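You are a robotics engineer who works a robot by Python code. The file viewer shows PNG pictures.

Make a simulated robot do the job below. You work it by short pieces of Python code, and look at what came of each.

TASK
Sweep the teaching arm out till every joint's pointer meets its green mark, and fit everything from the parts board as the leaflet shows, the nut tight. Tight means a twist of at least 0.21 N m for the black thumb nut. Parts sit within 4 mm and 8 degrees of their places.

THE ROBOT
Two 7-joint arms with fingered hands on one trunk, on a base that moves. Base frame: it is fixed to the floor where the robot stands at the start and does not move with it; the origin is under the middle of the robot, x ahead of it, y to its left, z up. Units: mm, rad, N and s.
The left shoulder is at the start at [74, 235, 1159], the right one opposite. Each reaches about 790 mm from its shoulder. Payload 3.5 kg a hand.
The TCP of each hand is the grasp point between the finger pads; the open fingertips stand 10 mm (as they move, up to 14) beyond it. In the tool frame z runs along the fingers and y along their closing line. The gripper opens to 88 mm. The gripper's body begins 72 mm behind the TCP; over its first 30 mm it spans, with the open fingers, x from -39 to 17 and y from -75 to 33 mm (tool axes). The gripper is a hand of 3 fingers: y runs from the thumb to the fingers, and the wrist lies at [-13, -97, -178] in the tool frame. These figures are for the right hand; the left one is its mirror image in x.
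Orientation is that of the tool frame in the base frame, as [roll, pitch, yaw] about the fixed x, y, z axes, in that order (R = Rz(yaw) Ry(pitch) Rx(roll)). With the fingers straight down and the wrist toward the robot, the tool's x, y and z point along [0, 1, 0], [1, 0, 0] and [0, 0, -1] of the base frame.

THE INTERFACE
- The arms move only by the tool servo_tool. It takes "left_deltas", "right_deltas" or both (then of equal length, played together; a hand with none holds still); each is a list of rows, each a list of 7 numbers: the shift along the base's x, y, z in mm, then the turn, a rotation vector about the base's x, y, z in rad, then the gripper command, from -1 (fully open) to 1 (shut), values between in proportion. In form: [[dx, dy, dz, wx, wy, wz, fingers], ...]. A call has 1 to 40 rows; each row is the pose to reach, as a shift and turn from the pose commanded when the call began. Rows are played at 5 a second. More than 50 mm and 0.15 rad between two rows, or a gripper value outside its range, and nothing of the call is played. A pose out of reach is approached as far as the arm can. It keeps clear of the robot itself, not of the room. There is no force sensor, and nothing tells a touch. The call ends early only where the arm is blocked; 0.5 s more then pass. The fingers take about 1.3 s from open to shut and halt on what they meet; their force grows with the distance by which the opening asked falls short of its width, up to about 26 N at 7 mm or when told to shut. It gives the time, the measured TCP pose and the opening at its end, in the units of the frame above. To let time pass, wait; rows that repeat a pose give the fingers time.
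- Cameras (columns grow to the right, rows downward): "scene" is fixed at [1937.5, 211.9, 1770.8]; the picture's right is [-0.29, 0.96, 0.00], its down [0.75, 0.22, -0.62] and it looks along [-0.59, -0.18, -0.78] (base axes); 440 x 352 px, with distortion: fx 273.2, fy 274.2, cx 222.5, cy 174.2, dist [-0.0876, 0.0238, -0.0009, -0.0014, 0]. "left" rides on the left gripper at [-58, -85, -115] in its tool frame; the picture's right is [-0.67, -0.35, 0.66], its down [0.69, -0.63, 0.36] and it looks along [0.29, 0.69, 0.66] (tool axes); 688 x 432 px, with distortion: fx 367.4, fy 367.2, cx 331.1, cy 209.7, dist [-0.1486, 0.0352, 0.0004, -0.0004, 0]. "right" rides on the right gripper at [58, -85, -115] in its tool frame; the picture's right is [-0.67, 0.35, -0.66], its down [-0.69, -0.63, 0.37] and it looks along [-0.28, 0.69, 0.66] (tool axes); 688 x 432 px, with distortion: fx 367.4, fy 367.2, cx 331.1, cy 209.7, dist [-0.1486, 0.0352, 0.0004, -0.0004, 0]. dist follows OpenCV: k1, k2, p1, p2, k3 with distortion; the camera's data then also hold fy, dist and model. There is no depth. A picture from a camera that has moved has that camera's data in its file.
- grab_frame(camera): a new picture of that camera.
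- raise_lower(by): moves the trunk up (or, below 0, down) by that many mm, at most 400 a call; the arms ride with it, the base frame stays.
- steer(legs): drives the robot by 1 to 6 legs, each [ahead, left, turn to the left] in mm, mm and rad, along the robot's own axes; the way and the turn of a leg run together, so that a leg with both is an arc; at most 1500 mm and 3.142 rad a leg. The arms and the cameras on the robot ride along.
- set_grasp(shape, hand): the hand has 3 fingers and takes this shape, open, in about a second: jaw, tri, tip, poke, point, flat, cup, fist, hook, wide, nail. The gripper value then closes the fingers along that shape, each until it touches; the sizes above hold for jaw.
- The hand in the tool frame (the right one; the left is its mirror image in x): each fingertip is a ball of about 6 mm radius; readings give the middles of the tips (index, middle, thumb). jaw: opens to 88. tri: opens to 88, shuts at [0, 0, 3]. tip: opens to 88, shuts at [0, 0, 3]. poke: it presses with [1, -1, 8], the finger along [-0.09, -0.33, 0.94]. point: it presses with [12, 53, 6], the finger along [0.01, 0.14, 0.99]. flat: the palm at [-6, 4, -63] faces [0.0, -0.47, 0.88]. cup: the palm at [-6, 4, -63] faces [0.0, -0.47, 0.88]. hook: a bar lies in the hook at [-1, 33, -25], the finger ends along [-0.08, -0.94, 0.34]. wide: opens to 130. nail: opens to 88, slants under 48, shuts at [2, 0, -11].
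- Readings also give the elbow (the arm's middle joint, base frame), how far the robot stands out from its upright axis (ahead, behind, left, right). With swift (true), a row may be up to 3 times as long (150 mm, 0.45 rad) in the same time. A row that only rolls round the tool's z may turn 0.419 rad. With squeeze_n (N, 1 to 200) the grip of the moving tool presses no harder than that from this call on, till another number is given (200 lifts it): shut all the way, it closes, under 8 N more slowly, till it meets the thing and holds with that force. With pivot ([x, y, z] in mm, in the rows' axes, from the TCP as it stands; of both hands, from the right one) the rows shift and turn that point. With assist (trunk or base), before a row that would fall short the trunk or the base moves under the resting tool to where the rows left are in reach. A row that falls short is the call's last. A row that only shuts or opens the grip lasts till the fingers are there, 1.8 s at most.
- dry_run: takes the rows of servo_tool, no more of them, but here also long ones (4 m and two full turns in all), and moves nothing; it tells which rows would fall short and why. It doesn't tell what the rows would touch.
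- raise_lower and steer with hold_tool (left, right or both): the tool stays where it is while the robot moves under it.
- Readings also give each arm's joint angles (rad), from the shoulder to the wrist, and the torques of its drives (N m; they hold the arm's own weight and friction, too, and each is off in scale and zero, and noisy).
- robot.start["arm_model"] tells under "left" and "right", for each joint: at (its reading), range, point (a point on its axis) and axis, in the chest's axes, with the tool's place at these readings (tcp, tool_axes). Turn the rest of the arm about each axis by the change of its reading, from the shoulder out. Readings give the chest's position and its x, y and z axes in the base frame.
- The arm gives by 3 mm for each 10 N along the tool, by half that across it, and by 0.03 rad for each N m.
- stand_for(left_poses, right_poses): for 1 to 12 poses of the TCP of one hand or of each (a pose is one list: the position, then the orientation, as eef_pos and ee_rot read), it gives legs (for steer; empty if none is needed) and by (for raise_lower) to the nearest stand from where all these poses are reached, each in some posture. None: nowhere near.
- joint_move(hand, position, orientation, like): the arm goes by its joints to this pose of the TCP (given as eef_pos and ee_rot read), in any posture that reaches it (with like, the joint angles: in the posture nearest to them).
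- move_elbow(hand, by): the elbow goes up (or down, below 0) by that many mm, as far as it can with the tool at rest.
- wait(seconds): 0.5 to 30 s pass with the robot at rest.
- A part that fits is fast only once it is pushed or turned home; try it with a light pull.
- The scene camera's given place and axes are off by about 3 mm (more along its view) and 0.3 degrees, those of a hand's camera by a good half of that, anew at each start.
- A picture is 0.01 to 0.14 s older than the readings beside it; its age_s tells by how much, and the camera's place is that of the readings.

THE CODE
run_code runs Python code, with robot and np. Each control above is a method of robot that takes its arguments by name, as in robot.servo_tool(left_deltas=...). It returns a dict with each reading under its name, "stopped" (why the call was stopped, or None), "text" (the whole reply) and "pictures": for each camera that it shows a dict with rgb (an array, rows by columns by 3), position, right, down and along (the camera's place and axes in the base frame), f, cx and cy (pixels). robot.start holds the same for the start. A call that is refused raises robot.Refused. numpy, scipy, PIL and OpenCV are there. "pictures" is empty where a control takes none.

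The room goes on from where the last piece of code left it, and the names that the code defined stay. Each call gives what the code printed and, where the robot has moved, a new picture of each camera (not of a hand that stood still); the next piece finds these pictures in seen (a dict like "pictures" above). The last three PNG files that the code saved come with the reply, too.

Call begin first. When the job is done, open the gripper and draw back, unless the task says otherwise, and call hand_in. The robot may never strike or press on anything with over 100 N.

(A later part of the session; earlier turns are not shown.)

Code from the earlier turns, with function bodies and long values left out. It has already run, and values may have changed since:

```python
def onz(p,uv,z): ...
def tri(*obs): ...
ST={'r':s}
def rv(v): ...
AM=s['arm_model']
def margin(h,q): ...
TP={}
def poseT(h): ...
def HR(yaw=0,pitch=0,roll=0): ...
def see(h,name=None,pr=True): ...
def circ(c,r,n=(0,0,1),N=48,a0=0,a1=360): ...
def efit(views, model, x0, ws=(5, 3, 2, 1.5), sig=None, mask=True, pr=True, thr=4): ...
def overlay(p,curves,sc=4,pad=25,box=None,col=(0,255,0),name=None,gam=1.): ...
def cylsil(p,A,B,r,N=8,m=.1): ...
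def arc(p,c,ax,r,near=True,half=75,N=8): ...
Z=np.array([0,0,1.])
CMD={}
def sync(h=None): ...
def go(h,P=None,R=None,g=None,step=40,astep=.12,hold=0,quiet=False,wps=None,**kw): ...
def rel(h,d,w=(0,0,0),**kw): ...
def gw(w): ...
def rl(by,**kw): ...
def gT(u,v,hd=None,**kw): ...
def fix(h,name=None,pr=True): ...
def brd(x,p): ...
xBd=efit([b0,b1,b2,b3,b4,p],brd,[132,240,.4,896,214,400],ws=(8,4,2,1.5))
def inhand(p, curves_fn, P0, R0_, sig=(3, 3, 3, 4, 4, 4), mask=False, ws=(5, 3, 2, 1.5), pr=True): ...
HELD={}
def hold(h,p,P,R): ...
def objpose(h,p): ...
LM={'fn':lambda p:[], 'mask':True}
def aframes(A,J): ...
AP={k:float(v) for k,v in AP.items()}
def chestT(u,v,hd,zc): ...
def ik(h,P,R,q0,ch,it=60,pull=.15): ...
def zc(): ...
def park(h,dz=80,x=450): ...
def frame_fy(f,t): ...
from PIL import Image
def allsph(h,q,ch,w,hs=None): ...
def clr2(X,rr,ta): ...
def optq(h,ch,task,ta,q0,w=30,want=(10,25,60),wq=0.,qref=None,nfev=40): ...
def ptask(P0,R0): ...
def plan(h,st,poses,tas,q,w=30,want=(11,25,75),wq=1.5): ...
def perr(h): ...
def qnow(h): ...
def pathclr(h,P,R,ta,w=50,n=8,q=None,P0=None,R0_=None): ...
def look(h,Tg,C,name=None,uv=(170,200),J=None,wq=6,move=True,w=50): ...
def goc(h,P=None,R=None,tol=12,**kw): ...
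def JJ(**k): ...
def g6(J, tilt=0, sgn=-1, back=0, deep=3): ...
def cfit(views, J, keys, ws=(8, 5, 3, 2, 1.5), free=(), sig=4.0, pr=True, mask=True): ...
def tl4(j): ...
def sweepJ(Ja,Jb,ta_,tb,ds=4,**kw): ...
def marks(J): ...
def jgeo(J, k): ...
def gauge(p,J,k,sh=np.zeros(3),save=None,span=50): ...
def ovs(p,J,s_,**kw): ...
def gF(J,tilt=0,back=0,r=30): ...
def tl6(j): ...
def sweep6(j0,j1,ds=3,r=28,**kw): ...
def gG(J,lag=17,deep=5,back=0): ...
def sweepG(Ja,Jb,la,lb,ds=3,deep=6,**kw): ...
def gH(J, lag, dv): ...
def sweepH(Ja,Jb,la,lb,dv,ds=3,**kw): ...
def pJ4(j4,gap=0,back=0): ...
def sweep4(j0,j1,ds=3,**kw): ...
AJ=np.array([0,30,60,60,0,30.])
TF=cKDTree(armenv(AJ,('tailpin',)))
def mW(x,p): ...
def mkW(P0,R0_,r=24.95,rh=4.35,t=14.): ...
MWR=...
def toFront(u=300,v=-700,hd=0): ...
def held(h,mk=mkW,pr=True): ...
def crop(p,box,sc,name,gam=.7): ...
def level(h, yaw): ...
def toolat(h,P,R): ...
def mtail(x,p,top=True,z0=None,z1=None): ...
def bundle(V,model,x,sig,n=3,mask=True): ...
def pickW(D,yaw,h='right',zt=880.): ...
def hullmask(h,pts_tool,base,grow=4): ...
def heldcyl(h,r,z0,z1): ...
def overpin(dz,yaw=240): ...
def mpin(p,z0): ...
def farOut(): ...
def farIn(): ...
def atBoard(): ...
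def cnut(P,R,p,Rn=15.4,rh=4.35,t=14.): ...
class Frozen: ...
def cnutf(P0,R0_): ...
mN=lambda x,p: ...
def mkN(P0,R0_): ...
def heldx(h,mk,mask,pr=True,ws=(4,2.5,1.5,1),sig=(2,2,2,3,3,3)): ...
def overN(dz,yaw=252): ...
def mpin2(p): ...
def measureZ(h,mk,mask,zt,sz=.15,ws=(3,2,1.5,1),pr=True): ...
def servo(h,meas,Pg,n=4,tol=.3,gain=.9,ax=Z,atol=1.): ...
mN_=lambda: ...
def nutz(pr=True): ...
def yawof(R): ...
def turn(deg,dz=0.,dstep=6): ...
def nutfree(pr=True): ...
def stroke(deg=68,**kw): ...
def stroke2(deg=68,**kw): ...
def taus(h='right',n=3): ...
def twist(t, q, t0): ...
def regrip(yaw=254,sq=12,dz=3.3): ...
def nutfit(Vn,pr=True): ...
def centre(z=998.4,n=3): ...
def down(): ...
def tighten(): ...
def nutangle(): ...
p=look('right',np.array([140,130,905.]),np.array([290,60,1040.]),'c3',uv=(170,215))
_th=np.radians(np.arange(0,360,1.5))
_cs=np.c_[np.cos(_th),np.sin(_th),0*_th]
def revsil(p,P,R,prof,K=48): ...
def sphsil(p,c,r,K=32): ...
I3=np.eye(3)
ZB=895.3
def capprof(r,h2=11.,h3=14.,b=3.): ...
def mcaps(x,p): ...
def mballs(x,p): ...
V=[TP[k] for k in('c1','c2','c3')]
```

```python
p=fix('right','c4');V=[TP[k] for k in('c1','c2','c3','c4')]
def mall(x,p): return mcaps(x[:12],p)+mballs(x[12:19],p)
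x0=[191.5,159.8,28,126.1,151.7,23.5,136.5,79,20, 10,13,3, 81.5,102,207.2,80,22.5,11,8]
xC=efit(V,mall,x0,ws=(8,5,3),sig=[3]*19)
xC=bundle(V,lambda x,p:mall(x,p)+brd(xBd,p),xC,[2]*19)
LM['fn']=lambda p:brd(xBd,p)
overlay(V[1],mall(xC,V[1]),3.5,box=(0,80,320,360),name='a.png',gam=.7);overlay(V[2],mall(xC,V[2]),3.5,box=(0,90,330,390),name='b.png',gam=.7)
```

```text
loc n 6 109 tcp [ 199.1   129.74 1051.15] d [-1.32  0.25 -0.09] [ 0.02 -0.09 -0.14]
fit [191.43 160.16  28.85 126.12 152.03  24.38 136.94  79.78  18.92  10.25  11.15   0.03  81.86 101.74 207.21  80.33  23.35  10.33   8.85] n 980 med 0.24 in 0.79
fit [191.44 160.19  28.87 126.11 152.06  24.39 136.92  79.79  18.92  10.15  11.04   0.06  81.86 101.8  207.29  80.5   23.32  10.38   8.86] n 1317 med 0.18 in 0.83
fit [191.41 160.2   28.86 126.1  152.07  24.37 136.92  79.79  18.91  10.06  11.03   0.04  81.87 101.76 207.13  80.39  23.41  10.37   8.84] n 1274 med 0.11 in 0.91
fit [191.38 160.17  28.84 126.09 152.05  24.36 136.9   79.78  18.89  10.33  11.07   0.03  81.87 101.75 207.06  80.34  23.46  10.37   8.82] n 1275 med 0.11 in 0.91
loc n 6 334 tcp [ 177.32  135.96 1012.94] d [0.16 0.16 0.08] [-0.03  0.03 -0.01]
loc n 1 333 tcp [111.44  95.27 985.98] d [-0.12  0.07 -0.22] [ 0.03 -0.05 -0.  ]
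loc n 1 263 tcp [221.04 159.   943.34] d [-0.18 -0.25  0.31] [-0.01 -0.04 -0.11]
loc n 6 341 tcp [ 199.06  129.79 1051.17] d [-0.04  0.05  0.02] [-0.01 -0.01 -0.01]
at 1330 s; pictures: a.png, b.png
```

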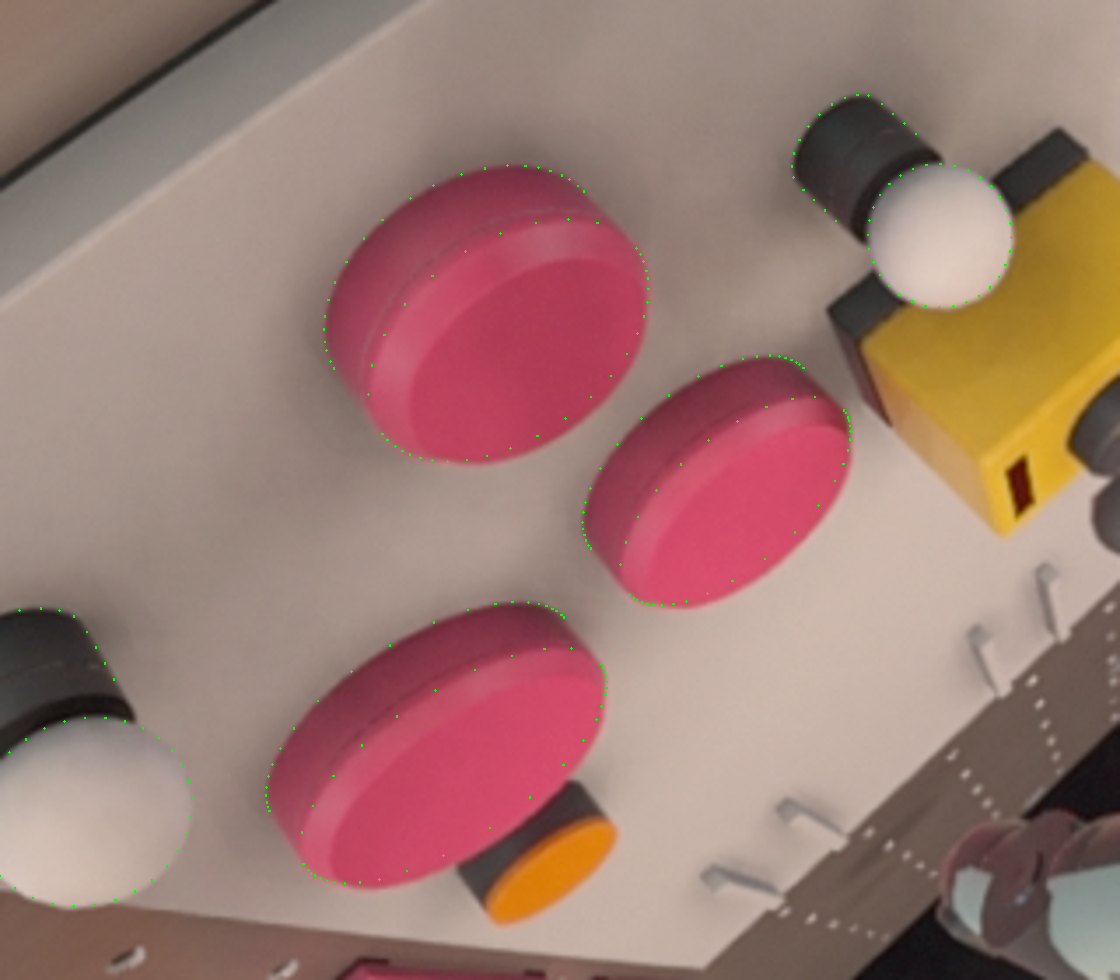

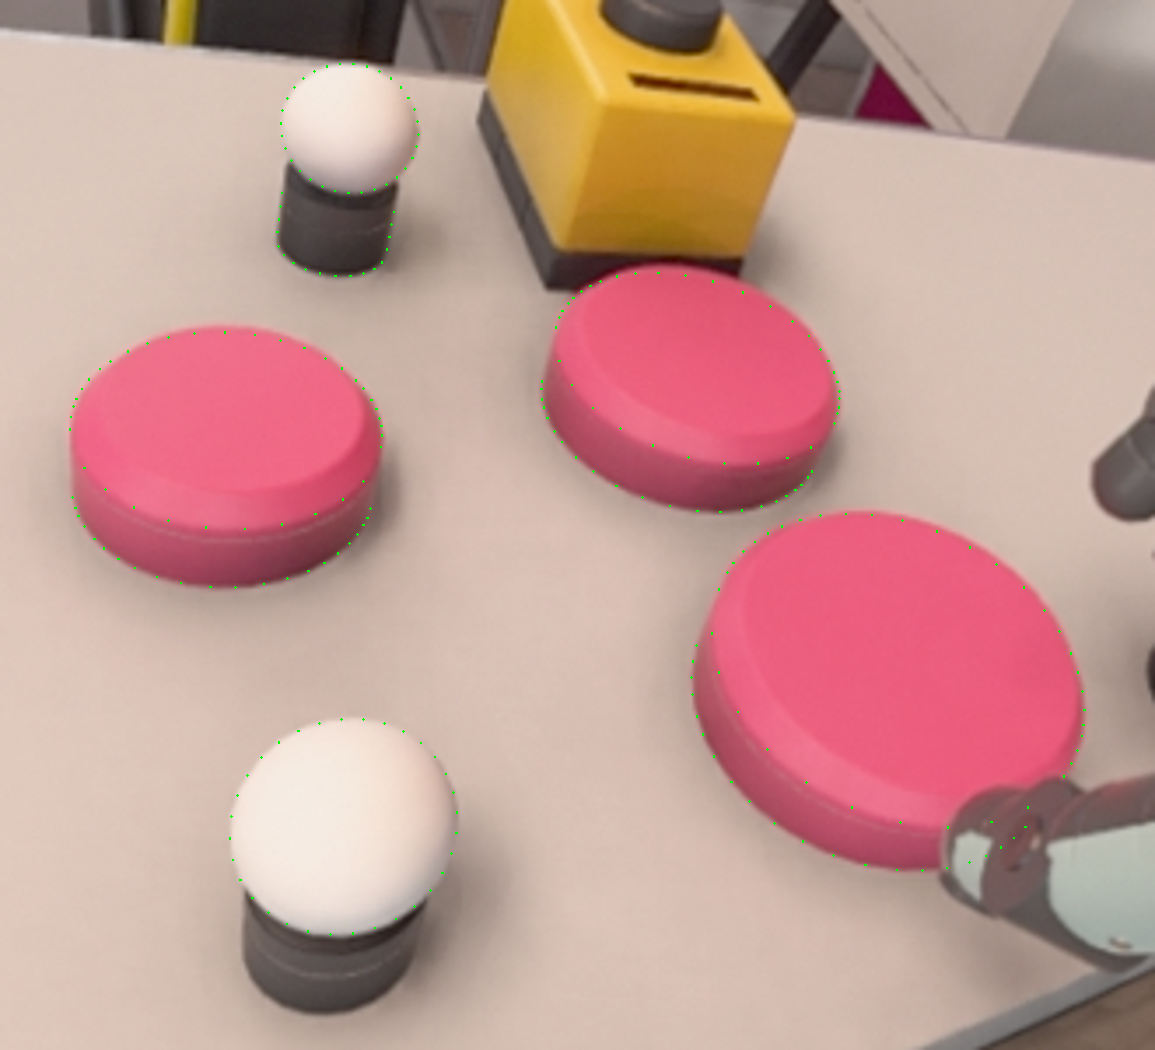

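```python
def mcaps(x,p):
    o=[]
    for k in range(3):
        u,v,r=x[3*k:3*k+3];P=np.array([u,v,ZB]);o.append(revsil(p,P,I3,capprof(r,*x[9:12])))
    return o
xx=xC[:12].copy();xx[9:12]=[11,14,3]
xx=efit(V,mcaps,xx,ws=(2,1.5,1,1),sig=[1]*12);xC[:12]=xx
def topc(x): return [circ(np.array([x[3*k],x[3*k+1],ZB+x[10]]),x[3*k+2]-x[11]) for k in range(3)]
overlay(V[1],mcaps(xx,V[1])+topc(xx),4.5,box=(60,110,260,350),name='a.png',gam=.7);overlay(V[2],mcaps(xx,V[2])+topc(xx),3.5,box=(0,150,330,350),name='b.png',gam=.7)
```

```text
fit [191.38 160.16  28.84 126.06 152.05  24.34 136.89  79.79  18.88  10.96  14.93   3.01] n 571 med 0.09 in 0.99
at 1330 s; pictures: a.png, b.png
```

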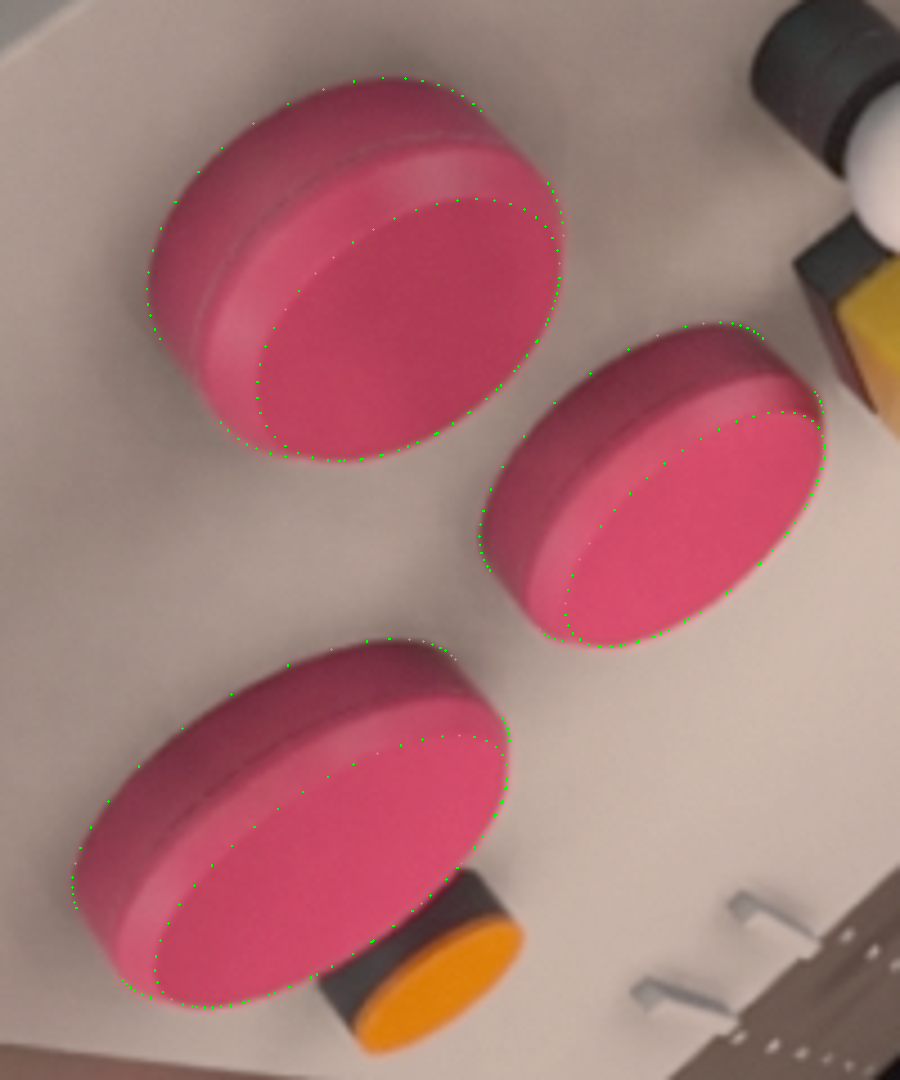

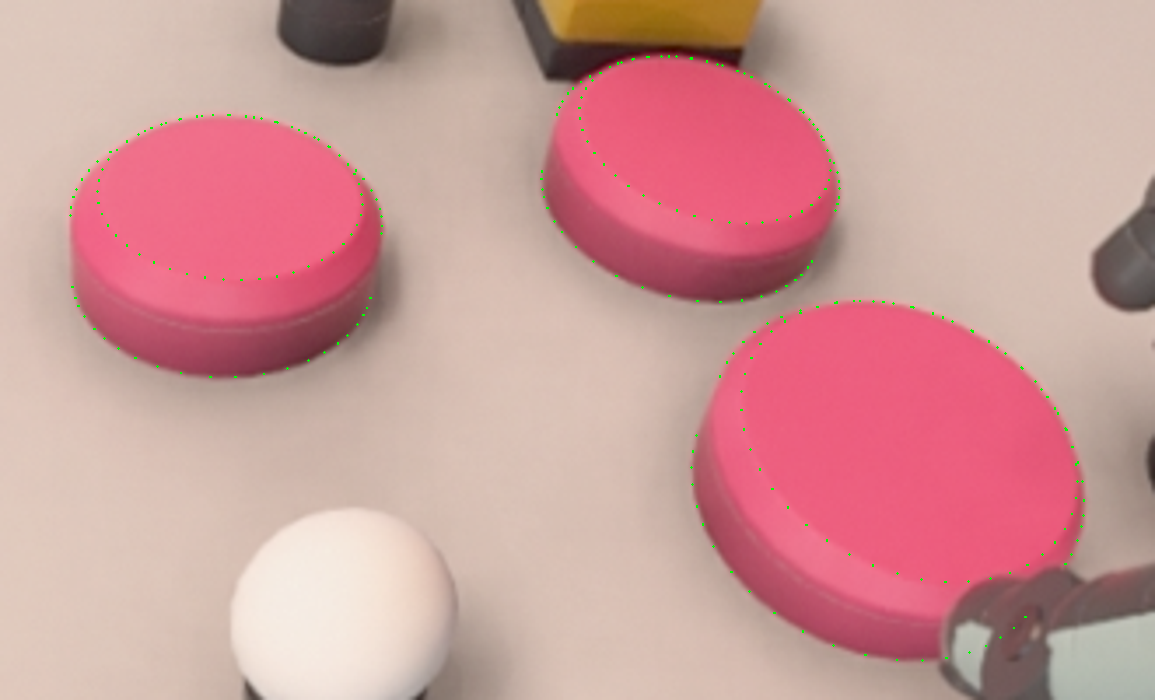

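```python
F=aframes(AP,AJ);yp=F['R1'][:,1];xp=F['R1'][:,0]
HUB={'sh':F['S']-yp*AP['w2'],'el':F['E']-yp*AP['w3'],'wr':F['W']-yp*AP['w4']};print(HUB)
def Rcap(roll): return frame_fy(yp,rv(yp*np.radians(roll))@-Z)
print(Rcap(30)[:,1]@xp)
q0=qnow('right')
for st in [(560,-380,150,1300),(600,-380,130,1300),(560,-380,110,1300),(450,-360,100,1300),(500,-400,160,1350),(450,-360,100,1250)]:
    print(st)
    poses=[(HUB['el']-yp*70,Rcap(0)),(HUB['el']-yp*10,Rcap(0)),(HUB['wr']-yp*70,Rcap(-30)),(HUB['wr']-yp*10,Rcap(-30))]
    o=plan('right',st,poses,[TF]*4,q0,w=48)
print(AM['right']['range'].T)
```

```text
{'sh': array([ 755.17,  519.95, 1018.3 ]), 'el': array([ 663.  ,  543.05, 1182.86]), 'wr': array([ 498.98,  589.19, 1182.86])}
-0.5
(560, -380, 150, 1300)
0 [ 646.  475. 1183.] t0.0 env (51, 85) arm (58, 113) [ 1.4   1.89 -1.86  1.52  1.16 -1.09 -1.19]
1 [ 661.  533. 1183.] t0.7 env (83, 86) arm (1, 54) [ 1.3   1.75 -1.82  1.17  1.27 -0.88 -1.45]
2 [ 482.  521. 1183.] t0.2 env (68, 68) arm (57, 113) [ 1.39  1.07 -1.89  0.52  1.54 -1.41 -1.72]
3 [ 497.  579. 1183.] t39.7 env (73, 67) arm (18, 72) [ 1.26  1.12 -1.59  0.45  1.25 -1.18 -1.92]
(600, -380, 130, 1300)
0 [ 646.  475. 1183.] t0.0 env (51, 85) arm (58, 113) [ 1.71  1.12 -2.18  1.1   1.4  -0.99 -1.24]
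1 [ 661.  533. 1183.] t0.7 env (83, 86) arm (1, 54) [ 1.49  0.95 -1.96  0.54  1.59 -0.88 -1.72]
2 [ 482.  521. 1183.] t76.6 env (48, 64) arm (87, 146) [ 1.45  0.64 -1.58  0.45  1.12 -1.21 -1.86]
3 [ 497.  579. 1183.] t128.2 env (51, 57) arm (58, 118) [ 1.41  0.72 -1.56  0.45  1.04 -1.   -1.97]
(560, -380, 110, 1300)
0 [ 646.  475. 1183.] t9.3 env (47, 85) arm (61, 117) [ 1.51  0.56 -1.55  0.45  1.28 -0.97 -1.77]
1 [ 661.  533. 1183.] t80.8 env (55, 70) arm (34, 91) [ 1.47  0.62 -1.56  0.45  1.22 -0.72 -1.89]
2 [ 482.  521. 1183.] t147.0 env (24, 81) arm (122, 183) [ 1.52  0.37 -1.56  0.45  0.99 -0.97 -1.98]
3 [ 497.  579. 1183.] t223.0 env (36, 70) arm (99, 149) [ 1.5   0.44 -1.57  0.45  0.95 -0.81 -2.06]
(450, -360, 100, 1300)
0 [ 646.  475. 1183.] t7.2 env (48, 85) arm (60, 117) [ 1.51  0.54 -1.57  0.45  1.35 -0.85 -1.96]
1 [ 661.  533. 1183.] t92.4 env (53, 70) arm (39, 97) [ 1.47  0.59 -1.56  0.45  1.26 -0.62 -2.05]
2 [ 482.  521. 1183.] t132.0 env (27, 75) arm (114, 175) [ 1.54  0.32 -1.56  0.45  0.99 -0.94 -2.04]
3 [ 497.  579. 1183.] t215.5 env (38, 67) arm (99, 157) [ 1.52  0.38 -1.57  0.45  0.94 -0.78 -2.12]
(500, -400, 160, 1350)
0 [ 646.  475. 1183.] t0.0 env (51, 85) arm (58, 113) [ 1.26  2.07 -2.14  1.43  0.96 -0.68 -1.11]
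1 [ 661.  533. 1183.] t0.6 env (83, 86) arm (1, 54) [ 1.11  1.87 -2.17  1.04  1.31 -0.4  -1.45]
2 [ 482.  521. 1183.] t0.2 env (68, 68) arm (57, 113) [ 1.24  1.43 -2.08  0.79  1.53 -1.18 -1.6 ]
3 [ 497.  579. 1183.] t31.2 env (79, 74) arm (15, 68) [ 0.95  1.35 -1.58  0.45  1.35 -1.   -1.93]
(450, -360, 100, 1250)
0 [ 646.  475. 1183.] t0.0 env (51, 85) arm (58, 113) [ 1.66  0.63 -1.69  0.56  1.5  -0.94 -1.93]
1 [ 661.  533. 1183.] t71.2 env (51, 64) arm (31, 87) [ 1.58  0.62 -1.56  0.45  1.36 -0.71 -2.1 ]
2 [ 482.  521. 1183.] t112.8 env (28, 63) arm (105, 166) [ 1.64  0.34 -1.56  0.45  1.06 -1.02 -2.07]
3 [ 497.  579. 1183.] t192.2 env (34, 51) arm (87, 149) [ 1.61  0.4  -1.57  0.45  1.01 -0.83 -2.15]
[[-1.15 -0.4  -2.57  0.03 -2.86 -2.86 -3.  ]
 [ 2.97  2.57  2.57  2.51  2.86  2.86  3.  ]]
at 1330 s; pictures: none, as the robot has not moved
```

```python
def score(h,st,poses,q,w=48,ta=None):
    ch=chestT(*st);out=[]
    for P,R in poses:
        q,e=ik(h,P,R,q,ch)
        _,_,X,rr=allsph(h,q,ch,w);d1,d2=clr2(X,rr,TF if ta is None else ta);out.append((e*300,margin(h,q),d1[25:].min(),d2[25:].min() if len(d2)>25 else 0,q))
    return out
qs=np.array([1.4,1.7,-1.86,1.4,1.16,-1.09,-1.19])
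for hd,v in[(150,-320),(160,-310),(170,-290),(180,-270),(180,-340)]:
  for u in(400,480,560,640):
    s=''
    for key,ro in(('el',0),('wr',-30)):
        o=score('right',(u,v,hd,1320),[(HUB[key]-yp*80,Rcap(ro)),(HUB[key]-yp*10,Rcap(ro))],qs)
        s+=' | %s e %.0f m %.2f el %.2f..%.2f'%(key,max(a[0] for a in o),min(a[1] for a in o),o[0][4][3],o[1][4][3])
    print(hd,v,u,s)
```

```text
150 -320 400  | el e 0 m 0.30 el 1.81..1.44 | wr e 0 m 0.84 el 1.51..1.10
150 -320 480  | el e 0 m 0.40 el 1.86..1.52 | wr e 0 m 0.90 el 1.36..0.94
150 -320 560  | el e 0 m 0.58 el 1.85..1.52 | wr e 0 m 0.55 el 1.13..0.58
150 -320 640  | el e 0 m 0.75 el 1.76..1.44 | wr e 36 m 0.02 el 0.70..0.05
160 -310 400  | el e 0 m 0.16 el 1.86..1.52 | wr e 0 m 0.56 el 1.67..1.29
160 -310 480  | el e 0 m 0.20 el 1.95..1.62 | wr e 0 m 0.74 el 1.56..1.19
160 -310 560  | el e 0 m 0.31 el 1.96..1.64 | wr e 0 m 0.92 el 1.38..0.99
160 -310 640  | el e 0 m 0.50 el 1.91..1.60 | wr e 0 m 0.55 el 1.10..0.59
170 -290 400  | el e 4 m 0.02 el 1.89..1.57 | wr e 0 m 0.33 el 1.81..1.46
170 -290 480  | el e 0 m 0.06 el 2.02..1.71 | wr e 0 m 0.46 el 1.74..1.41
170 -290 560  | el e 0 m 0.13 el 2.08..1.77 | wr e 0 m 0.66 el 1.61..1.28
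170 -290 640  | el e 0 m 0.24 el 2.05..1.76 | wr e 0 m 0.87 el 1.39..1.04
180 -270 400  | el e 7 m 0.02 el 1.87..1.57 | wr e 0 m 0.21 el 1.91..1.58
180 -270 480  | el e 3 m 0.02 el 2.04..1.75 | wr e 0 m 0.27 el 1.87..1.55
180 -270 560  | el e 1 m 0.02 el 2.14..1.85 | wr e 0 m 0.41 el 1.77..1.46
180 -270 640  | el e 0 m 0.08 el 2.15..1.87 | wr e 0 m 0.60 el 1.60..1.29
180 -340 400  | el e 75 m 0.02 el 1.56..1.12 | wr e 0 m 0.35 el 1.57..1.15
180 -340 480  | el e 0 m 0.05 el 1.73..1.35 | wr e 0 m 0.40 el 1.53..1.12
180 -340 560  | el e 0 m 0.14 el 1.84..1.50 | wr e 0 m 0.53 el 1.42..1.00
180 -340 640  | el e 0 m 0.20 el 1.85..1.52 | wr e 0 m 0.71 el 1.24..0.75
at 1330 s; pictures: none, as the robot has not moved
```

```python
CAPS={k:(np.array([xC[3*i],xC[3*i+1],ZB]),xC[3*i+2]) for i,k in enumerate(('sh','el','wr'))}
BALLS=[np.array([xC[12],xC[13],ZB]),np.array([xC[14],xC[15],ZB])]
def mkC(r):
    def mk(P0,R0_):
        def f(P,R,p): return [revsil(p,P,R,capprof(r,11,14.95,3),72),circ(P+R[:,2]*14.95,r-3,R[:,2],36)]
        return f
    return mk
D,r=CAPS['el'];R=HR(95)
goc('right',D+[0,0,110],R,g=gw(62),quiet=True);p=fix('right');goc('right',D+[0,0,32],R,step=25,quiet=True);p=fix('right','c5')
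x=efit([p],lambda x,p:mkC(r)(0,0)(np.r_[x,ZB],I3,p),D[:2],ws=(4,2,1.5,1),sig=[2,2],mask=MWR)
print(ST['r']['right_fingertips'])
```

```text
loc n 2 68 tcp [ 125.78  153.34 1002.44] d [-0.79  1.77  0.29] [-0.03 -0.03 -0.09]
loc n 1 75 tcp [125.71 154.62 925.78] d [-0.4   0.7  -0.52] [-0.01  0.02 -0.05]
fit [126.27 152.12] n 73 med 0.15 in 0.88
[[7.9, 37.5, 3.9], [-6.6, 36.5, 3.8], [0.0, -37.7, 3.7]]
at 1332 s; pictures: scene, right
```

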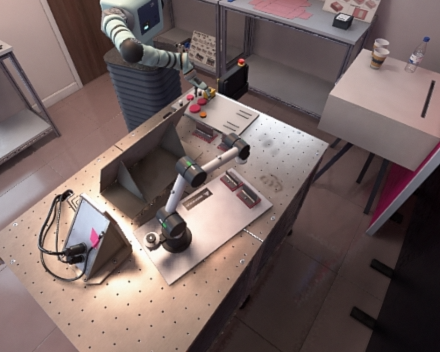

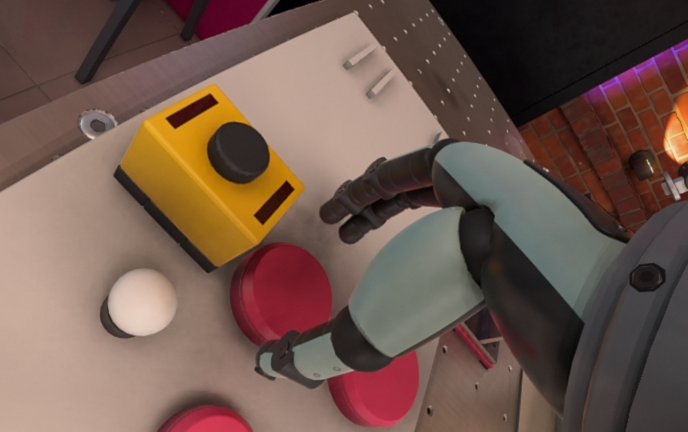

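```python
def graspC(key,R,zg=10.9,sq=12,mask=MWR):
    D,r=CAPS[key];Pg=D+Z*zg-R[:,0]*.3
    goc('right',Pg+[0,0,9],R,step=8,quiet=True);p=fix('right');goc('right',Pg,R,step=5,hold=1,quiet=True);p=see('right');print(R.T@(p['ttrue'][0]-Pg))
    go('right',g=1,squeeze_n=sq);print(ST['r']['right_fingertips']);rel('right',(0,0,22),step=8,quiet=True)
    p=see('right');P,Ro=inhand(p,mkC(r)(0,0),D+[0,0,22],I3,sig=(3,3,3,4,4,.01),mask=mask,ws=(6,4,2.5,1.5,1));hold('right',p,P,Ro);print(P,Ro[:,2],HELD['right'][0])
    overlay(p,mkC(r)(0,0)(P,Ro,p),4,box=(220,190,420,390),name='a.png',gam=.6);return p
p=graspC('el',HR(95))
```

```text
loc n 1 79 tcp [126.67 149.52 915.82] d [-0.2   0.41  0.46] [-0.07 -0.03 -0.08]
loc n 0 79 tcp [126.41 152.37 909.61] d [-1.16  0.04 -0.28] [-0.04  0.01 -0.14]
[-0.07  0.28 -3.41]
r t 1335.3 [127.28 149.86 908.6 ] err [ 0.92 -2.21  2.4 ] [ 0.  -0.1 -0.4] w 45.8 q [ 1.4   1.04 -1.8   2.05  0.94 -1.33  2.28]
[[7.4, 25.4, 4.4], [-6.5, 26.5, 4.2], [0.4, -32.8, 3.2]]
loc n 1 75 tcp [126.95 151.41 931.06] d [-0.69  1.79  0.83] [-0.03 -0.02 -0.06]
fit [ 0.54 -4.71  0.76 -0.83  2.16 -0.  ] n 60 med 0.16 in 0.97
[126.6  147.34 918.06] [0.04 0.01 1.  ] [ 0.7  -4.03 13.  ]
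at 1336 s; pictures: scene, right, a.png
```

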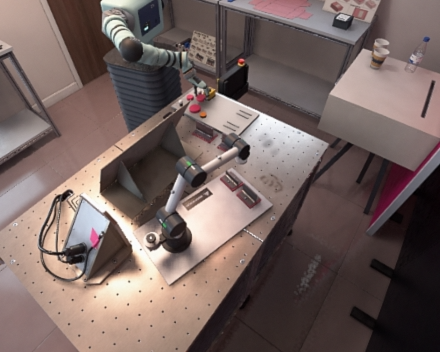

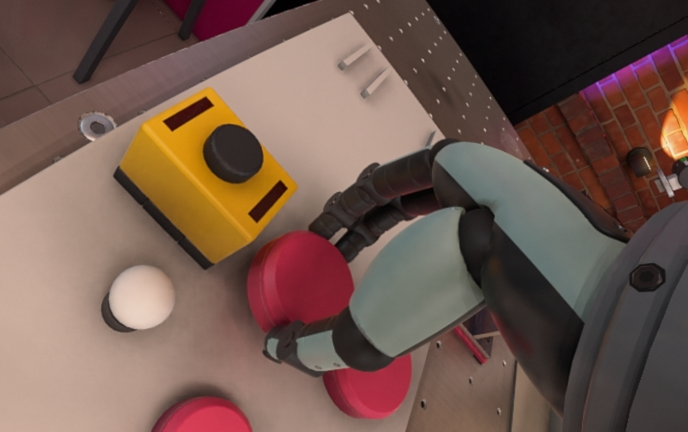

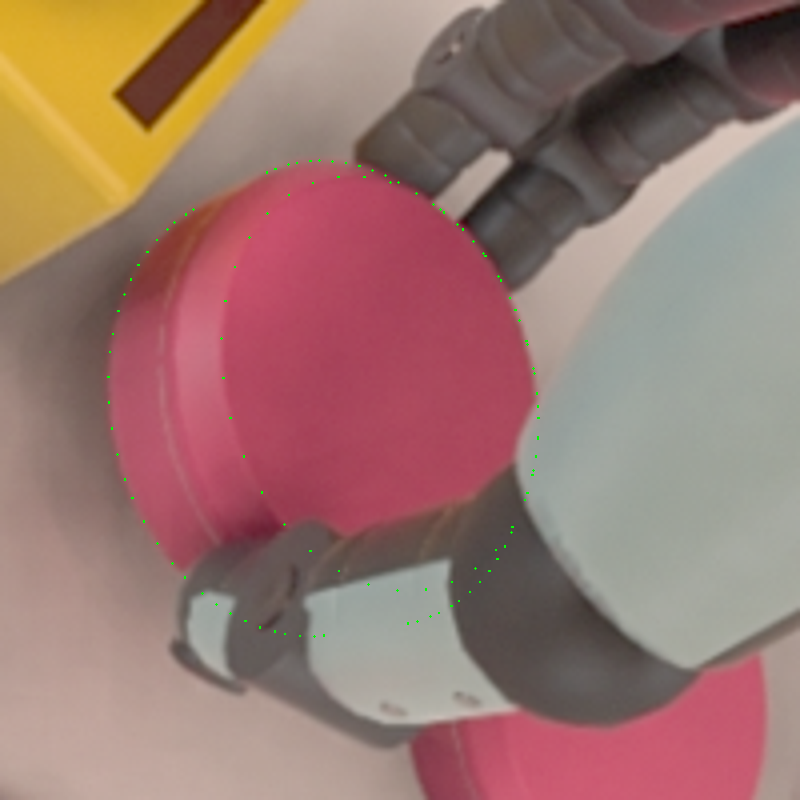

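```python
goc('right',CMD['right'][0]+[0,0,120],step=30,quiet=True);LM['fn']=lambda p:[]
rl(1320-zc());sync();park('right');
gT(120,-420,130);gT(490,-400,150);gT(490,-325,150)
print(poseT('right')[0],ST['r']['right_grip_width'])
```

```text
chest [  57.68 -368.43 1319.2 ] 0.8 [-394.0, 61.0] [513.0, 264.0, 530.0, 520.0] None [-296.6    25.76 1393.7 ] [ 127.87  150.83 1125.5 ]
r t 1340.9 [ 164.1   151.03 1401.  ] err [-1.28  0.38  1.8 ] [-0.2  0.5  0.2] w 39.9 q [ 1.85  1.39 -1.14  1.86  2.18 -1.85  1.5 ]
base [635.9, -747.0, 1.916] None t 1343.9
  T [ 121.34 -419.04] 130.3
base [991.4, -854.2, 2.253] None t 1347.9
  T [ 491.87 -394.96] 149.6
base [1015.7, -788.9, 2.259] None t 1349.9
  T [ 491.76 -325.28] 149.9
[ 220.75   97.16 1402.6 ] 40.1
at 1350 s; pictures: scene, right, left
```

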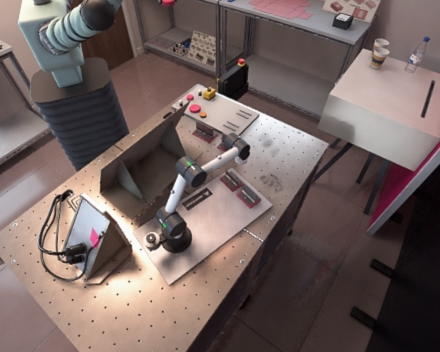

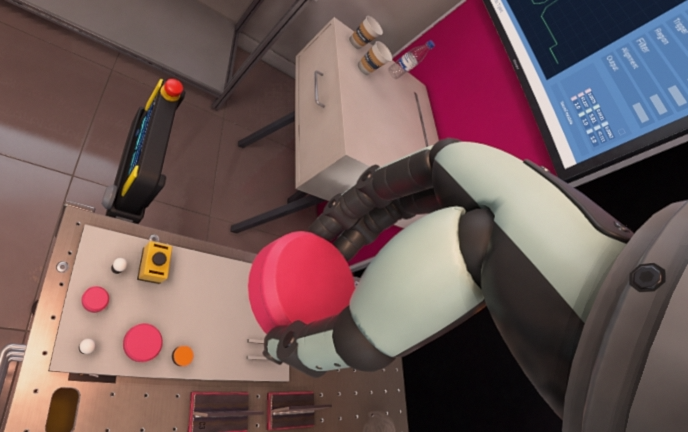

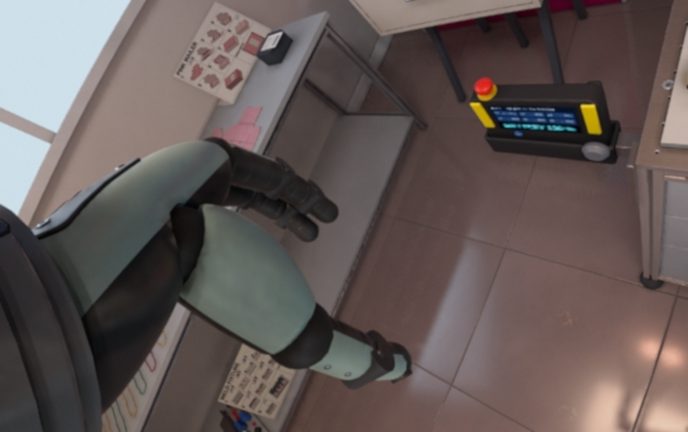

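```python
print(ST['r']['right_fingertips'])
goc('right',np.array([430,150,1330.]),HR(120))
o=look('right',np.array([640,305,985.]),np.array([640,70,1090.]),uv=(150,215),move=False)
print(o['q'],o['R'])
```

```text
[[7.0, 23.0, 4.2], [-6.3, 24.4, 3.6], [-1.6, -31.4, 3.9]]
r t 1351.5 [ 432.69  151.1  1328.3 ] err [ 2.69  1.1  -1.7 ] [-0.3  0.4 -0.1] w 39.4 q [ 1.78  2.13 -1.19  2.42  2.23 -1.89  1.81]
look [578. 180. 999.] t2.5 (29, 133) (358, 302) path [ 88.95  29.52 132.77 324.27 301.14   0.02]
[ 1.03  1.26 -2.45  2.39  0.98 -2.43  0.7 ] [[ 0.99  0.15 -0.08]
 [ 0.07  0.1   0.99]
 [ 0.15 -0.98  0.09]]
at 1351 s; pictures: scene, right
```

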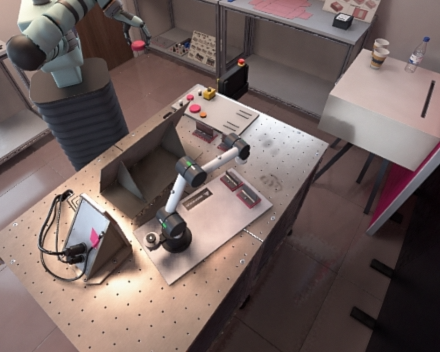

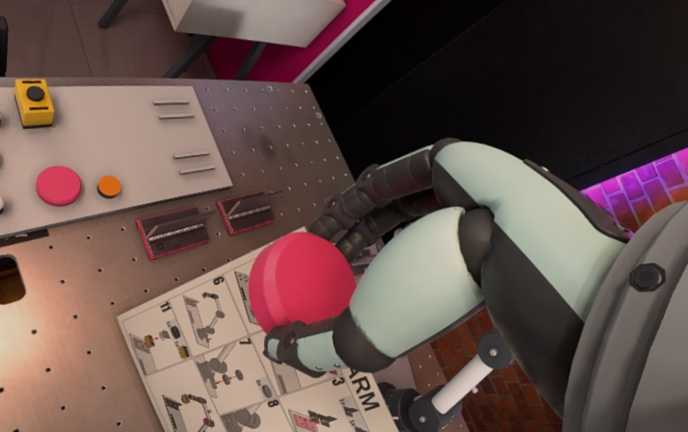

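```python
def safego(h,P,R,ta=None,w=48,lim=12,**kw):
    pc,q=pathclr(h,np.array(P,float),R,TF if ta is None else ta,w);print('path',pc)
    if pc[0]>3 or pc[1:5].min()<lim: raise RuntimeError('path not clear')
    return goc(h,np.array(P,float),R,**kw)
R=Rcap(0)
safego('right',[560,400,1290.],frame_fy(yp*.8-Z*.6,-Z))
safego('right',HUB['el']-yp*110+Z*15,R);p=fix('right','h0')
```

```text
path [  0.   117.69 264.28 178.85 242.12   0.22]
r t 1356.9 [ 559.78  404.24 1289.  ] err [-0.22  4.24 -1.  ] [ 0.  -0.2 -0. ] w 39.3 q [ 1.72  2.02 -1.6   1.57  2.23 -1.96 -1.35]
path [  0.    30.28 111.66  92.75 153.21   0.34]
r t 1358.8 [ 634.61  439.69 1196.3 ] err [-2.4   3.52 -1.56] [-0.2  0.  -0.2] w 39.6 q [ 1.62  2.2  -2.07  1.94  1.02 -1.24 -1.06]
loc n 12 0 tcp [ 633.87  440.06 1195.59] d [-1.4  -0.87 -1.61] [-0.06  0.09 -0.06]
at 1359 s; pictures: scene, right
```

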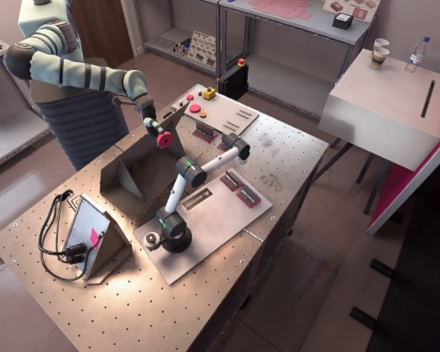

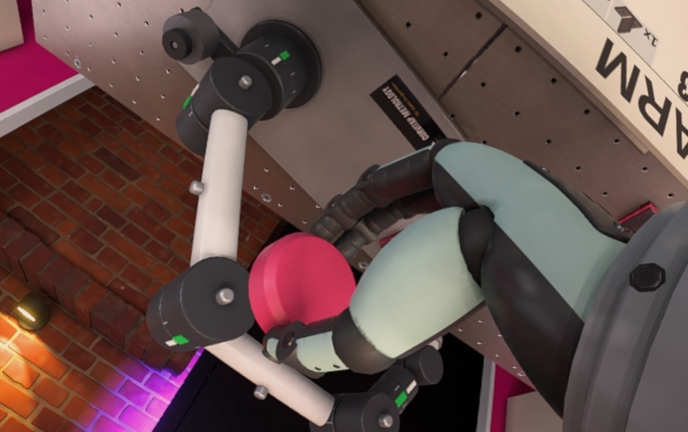

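```python
safego('right',HUB['el']-yp*60-xp*45-Z*10,Rcap(0),quiet=True);p=fix('right','h1');Image.fromarray(p['rgb']).save('a.png')
safego('right',HUB['el']-yp*55-xp*50+Z*30,rv(Z*np.radians(-22))@Rcap(0),quiet=True);p=fix('right','h2');Image.fromarray(p['rgb']).save('b.png')
safego('right',HUB['el']-yp*55+xp*0+Z*45,rv(Z*np.radians(15))@Rcap(-15),quiet=True);p=fix('right','h3')
```

```text
path [  0.    34.26  72.91  54.43 113.21   0.39]
loc n 12 0 tcp [ 605.19  493.85 1173.24] d [-1.02 -1.83 -1.25] [-0.04  0.02 -0.07]
path [  0.    63.63  76.88  49.93 112.38   0.45]
loc n 8 0 tcp [ 602.95  503.62 1214.01] d [-1.02 -0.22 -0.33] [-0.03  0.04 -0.01]
path [  0.    84.91 114.34  35.97 100.85   0.33]
loc n 10 0 tcp [ 649.53  489.54 1227.07] d [-2.39 -0.45 -0.9 ] [-0.02  0.05 -0.12]
at 1364 s; pictures: scene, right, a.png, b.png
```

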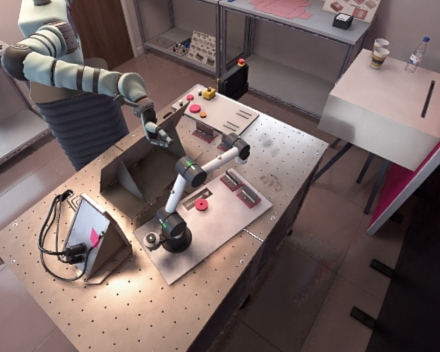

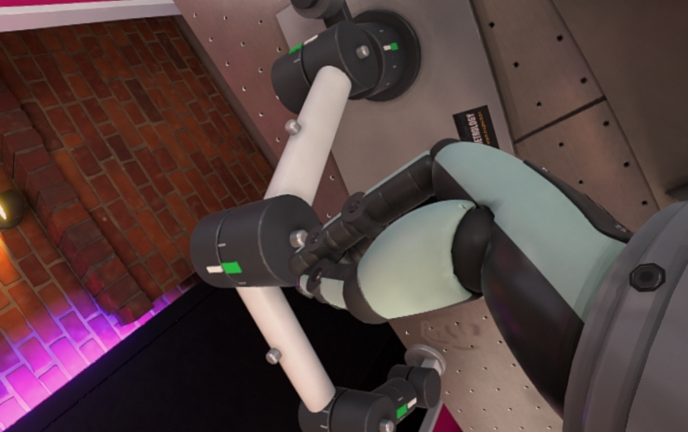

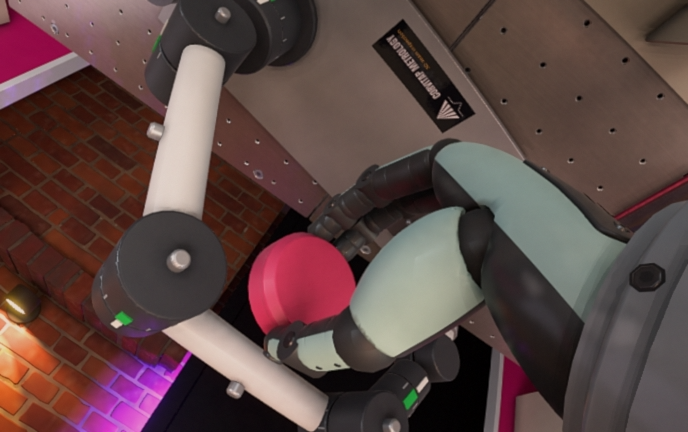

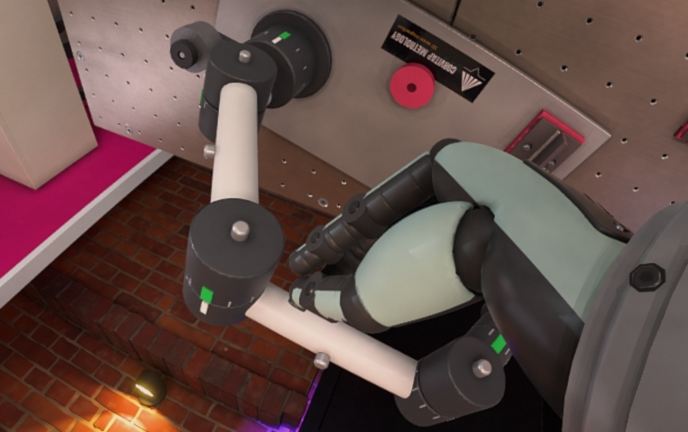

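```python
go('right',g=gw(62),quiet=True)
r=CAPS['el'][1]
for k,nm in(('h0','a.png'),('h1','b.png')):
    p=TP[k];P0,R0_=objpose('right',p);P,Ro=inhand(p,mkC(r)(0,0),P0,R0_,mask=MWR,ws=(4,2.5,1.5,1));Pt,Rt=p['ttrue']
    print(k,p['tips'],'in tool',Rt.T@(P-Pt),Rt.T@Ro[:,2])
    tp=np.array(p['tips'])@Rt.T+Pt;l=(tp-P)@Ro;print(' tips in cap frame r,z',np.c_[np.hypot(l[:,0],l[:,1]),l[:,2]])
    overlay(p,mkC(r)(0,0)(P,Ro,p)+[sphsil(p,t,6,24) for t in tp],5,box=(230,190,410,390),name=nm,gam=.55)
```

```text
fit [-1.22 -0.18  0.5   0.5  -0.48  2.42] n 59 med 0.13 in 0.93
h0 [[7.4, 23.0, 2.9], [-6.7, 23.5, 3.7], [0.3, -31.2, 1.5]] in tool [-0.44 -4.53 12.54] [ 0.    0.02 -1.  ]
 tips in cap frame r,z [[28.41 10.25]
 [28.53  9.44]
 [26.92 10.45]]
fit [-1.23  0.34  0.25 -0.41 -0.12  2.18] n 59 med 0.14 in 0.93
h1 [[6.8, 22.0, 3.4], [-6.7, 23.5, 3.7], [-1.5, -31.1, 3.7]] in tool [-0.57 -4.28 13.04] [-0.  0. -1.]
 tips in cap frame r,z [[27.25  9.75]
 [28.4   9.5 ]
 [26.88  9.22]]
at 1367 s; pictures: scene, right, a.png, b.png
```

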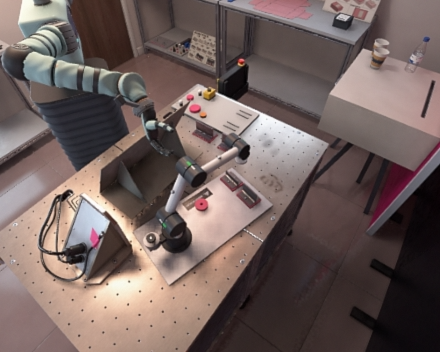

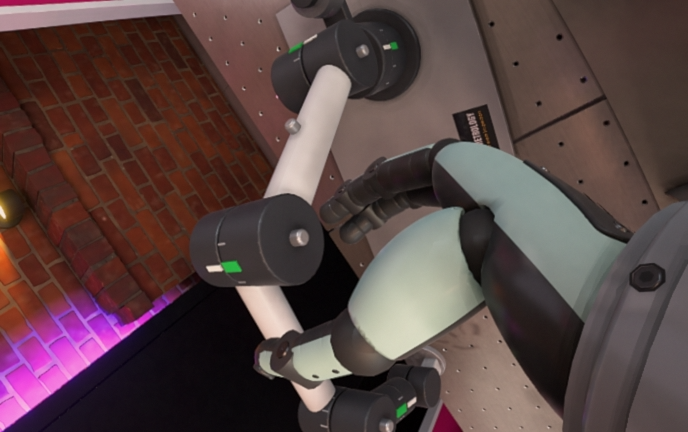

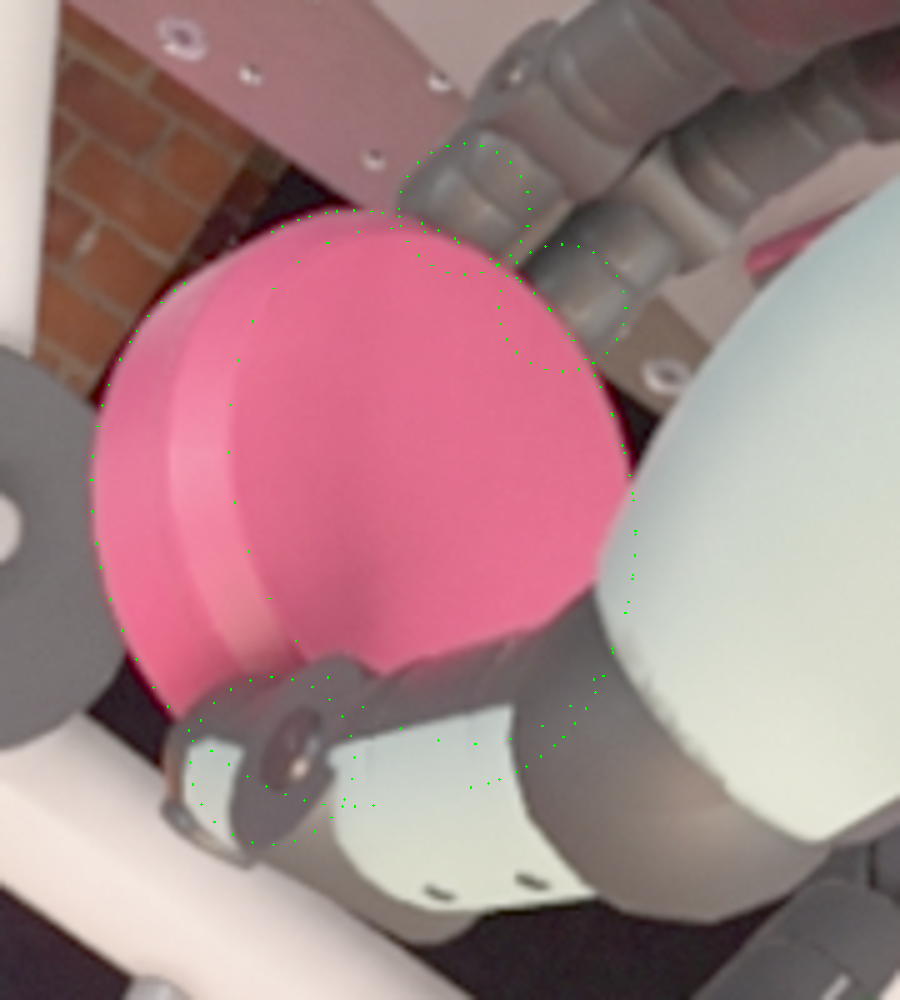

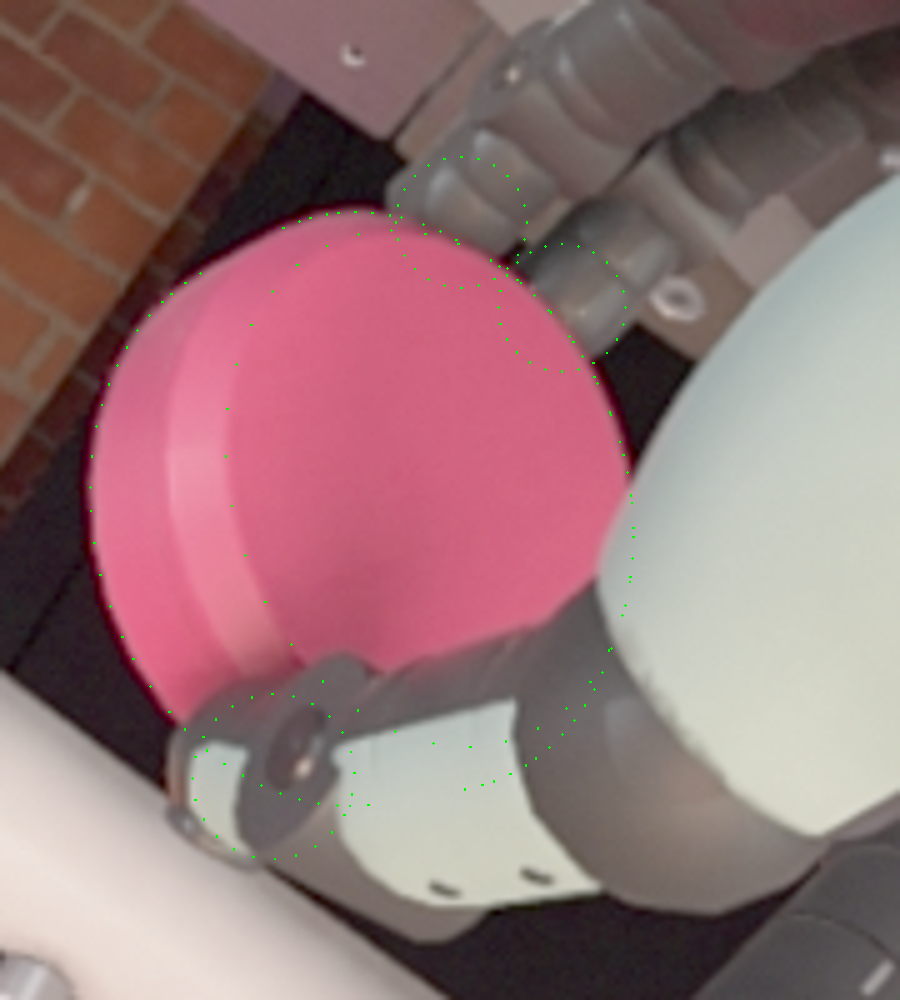

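```python
p=TP['h2'];c=onz(p,(412,87),907);print(c)
FLIP=np.diag([1.,-1,-1])
def mUp(x,p): return [revsil(p,np.r_[x[:2],907.],FLIP,capprof(r,11,14.95,3),48),circ(np.r_[x[:2],907.],x[2],N=16)]
xU=efit([p],mUp,[*c[:2],4.8],ws=(5,3,2,1),sig=[3,3,1]);overlay(p,mUp(xU,p),10,name='a.png')
DU=np.r_[xU[:2],892.]
def best(h,st,P,Rs,w=60,seeds=None,want=(8,25,60)):
    ch=chestT(*st);out=[]
    for nm,R in Rs:
        for q in (seeds or [qs]):
            q1,e=ik(h,P,R,q,ch)
            if e*300>5: continue
            o=optq(h,ch,ptask(P,R),TF,q1,w=w,want=want,nfev=12);out.append((nm,o))
    return out
qd=np.array([1.6,1.2,-1.4,1.6,1.5,-1.4,1.0])
for st in[(490,-325,150,1320),(540,-260,180,1300),(600,-260,180,1250),(700,-260,180,1250),(400,-260,180,1250)]:
    print(st)
    for nm,o in best('right',st,DU+Z*13.5,[(y,HR(y)) for y in(0,30,60,90,120,150,180)],seeds=[qd]): print('  ',nm,'t%.1f'%o['t'],o['env'],o['arm'],o['q'])
```

```text
[609.39 546.74 907.  ]
fit [610.21 547.33   5.13] n 61 med 0.15 in 0.95
(490, -325, 150, 1320)
(540, -260, 180, 1300)
   30 t1.5 (4, 10) (56, 47) [-0.07  1.62 -1.5   0.93  2.27 -0.71  2.08]
   60 t1.6 (4, 3) (67, 82) [ 0.41  1.64 -2.34  1.13  0.95  0.01  2.88]
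   90 t1.7 (4, -1) (86, 69) [-0.96  1.52 -0.46  1.1  -0.04 -0.06  2.88]
(600, -260, 180, 1250)
   30 t1.4 (4, 8) (56, 47) [ 0.27  1.78 -1.73  1.07  2.26 -0.81  2.16]
   60 t1.3 (4, 5) (67, 82) [-0.06  1.87 -1.49  1.28  1.71 -0.33  2.05]
   150 t5.1 (4, -11) (65, -14) [-0.08  1.61 -2.    0.81  1.13  1.24  0.82]
(700, -260, 180, 1250)
   30 t2.0 (4, 0) (55, 47) [ 0.79  1.66 -2.11  0.94  2.31 -1.02  2.28]
   60 t1.4 (4, 2) (67, 82) [ 0.84  1.8  -2.17  1.22  1.77 -0.59  2.1 ]
   90 t1.4 (4, 2) (86, 68) [ 0.58  1.87 -2.01  1.3   0.93 -0.15  2.27]
   150 t4.9 (5, 5) (65, -16) [ 0.29  1.71 -2.06  0.93  1.01  0.94  0.97]
(400, -260, 180, 1250)
at 1367 s; pictures: a.png
```

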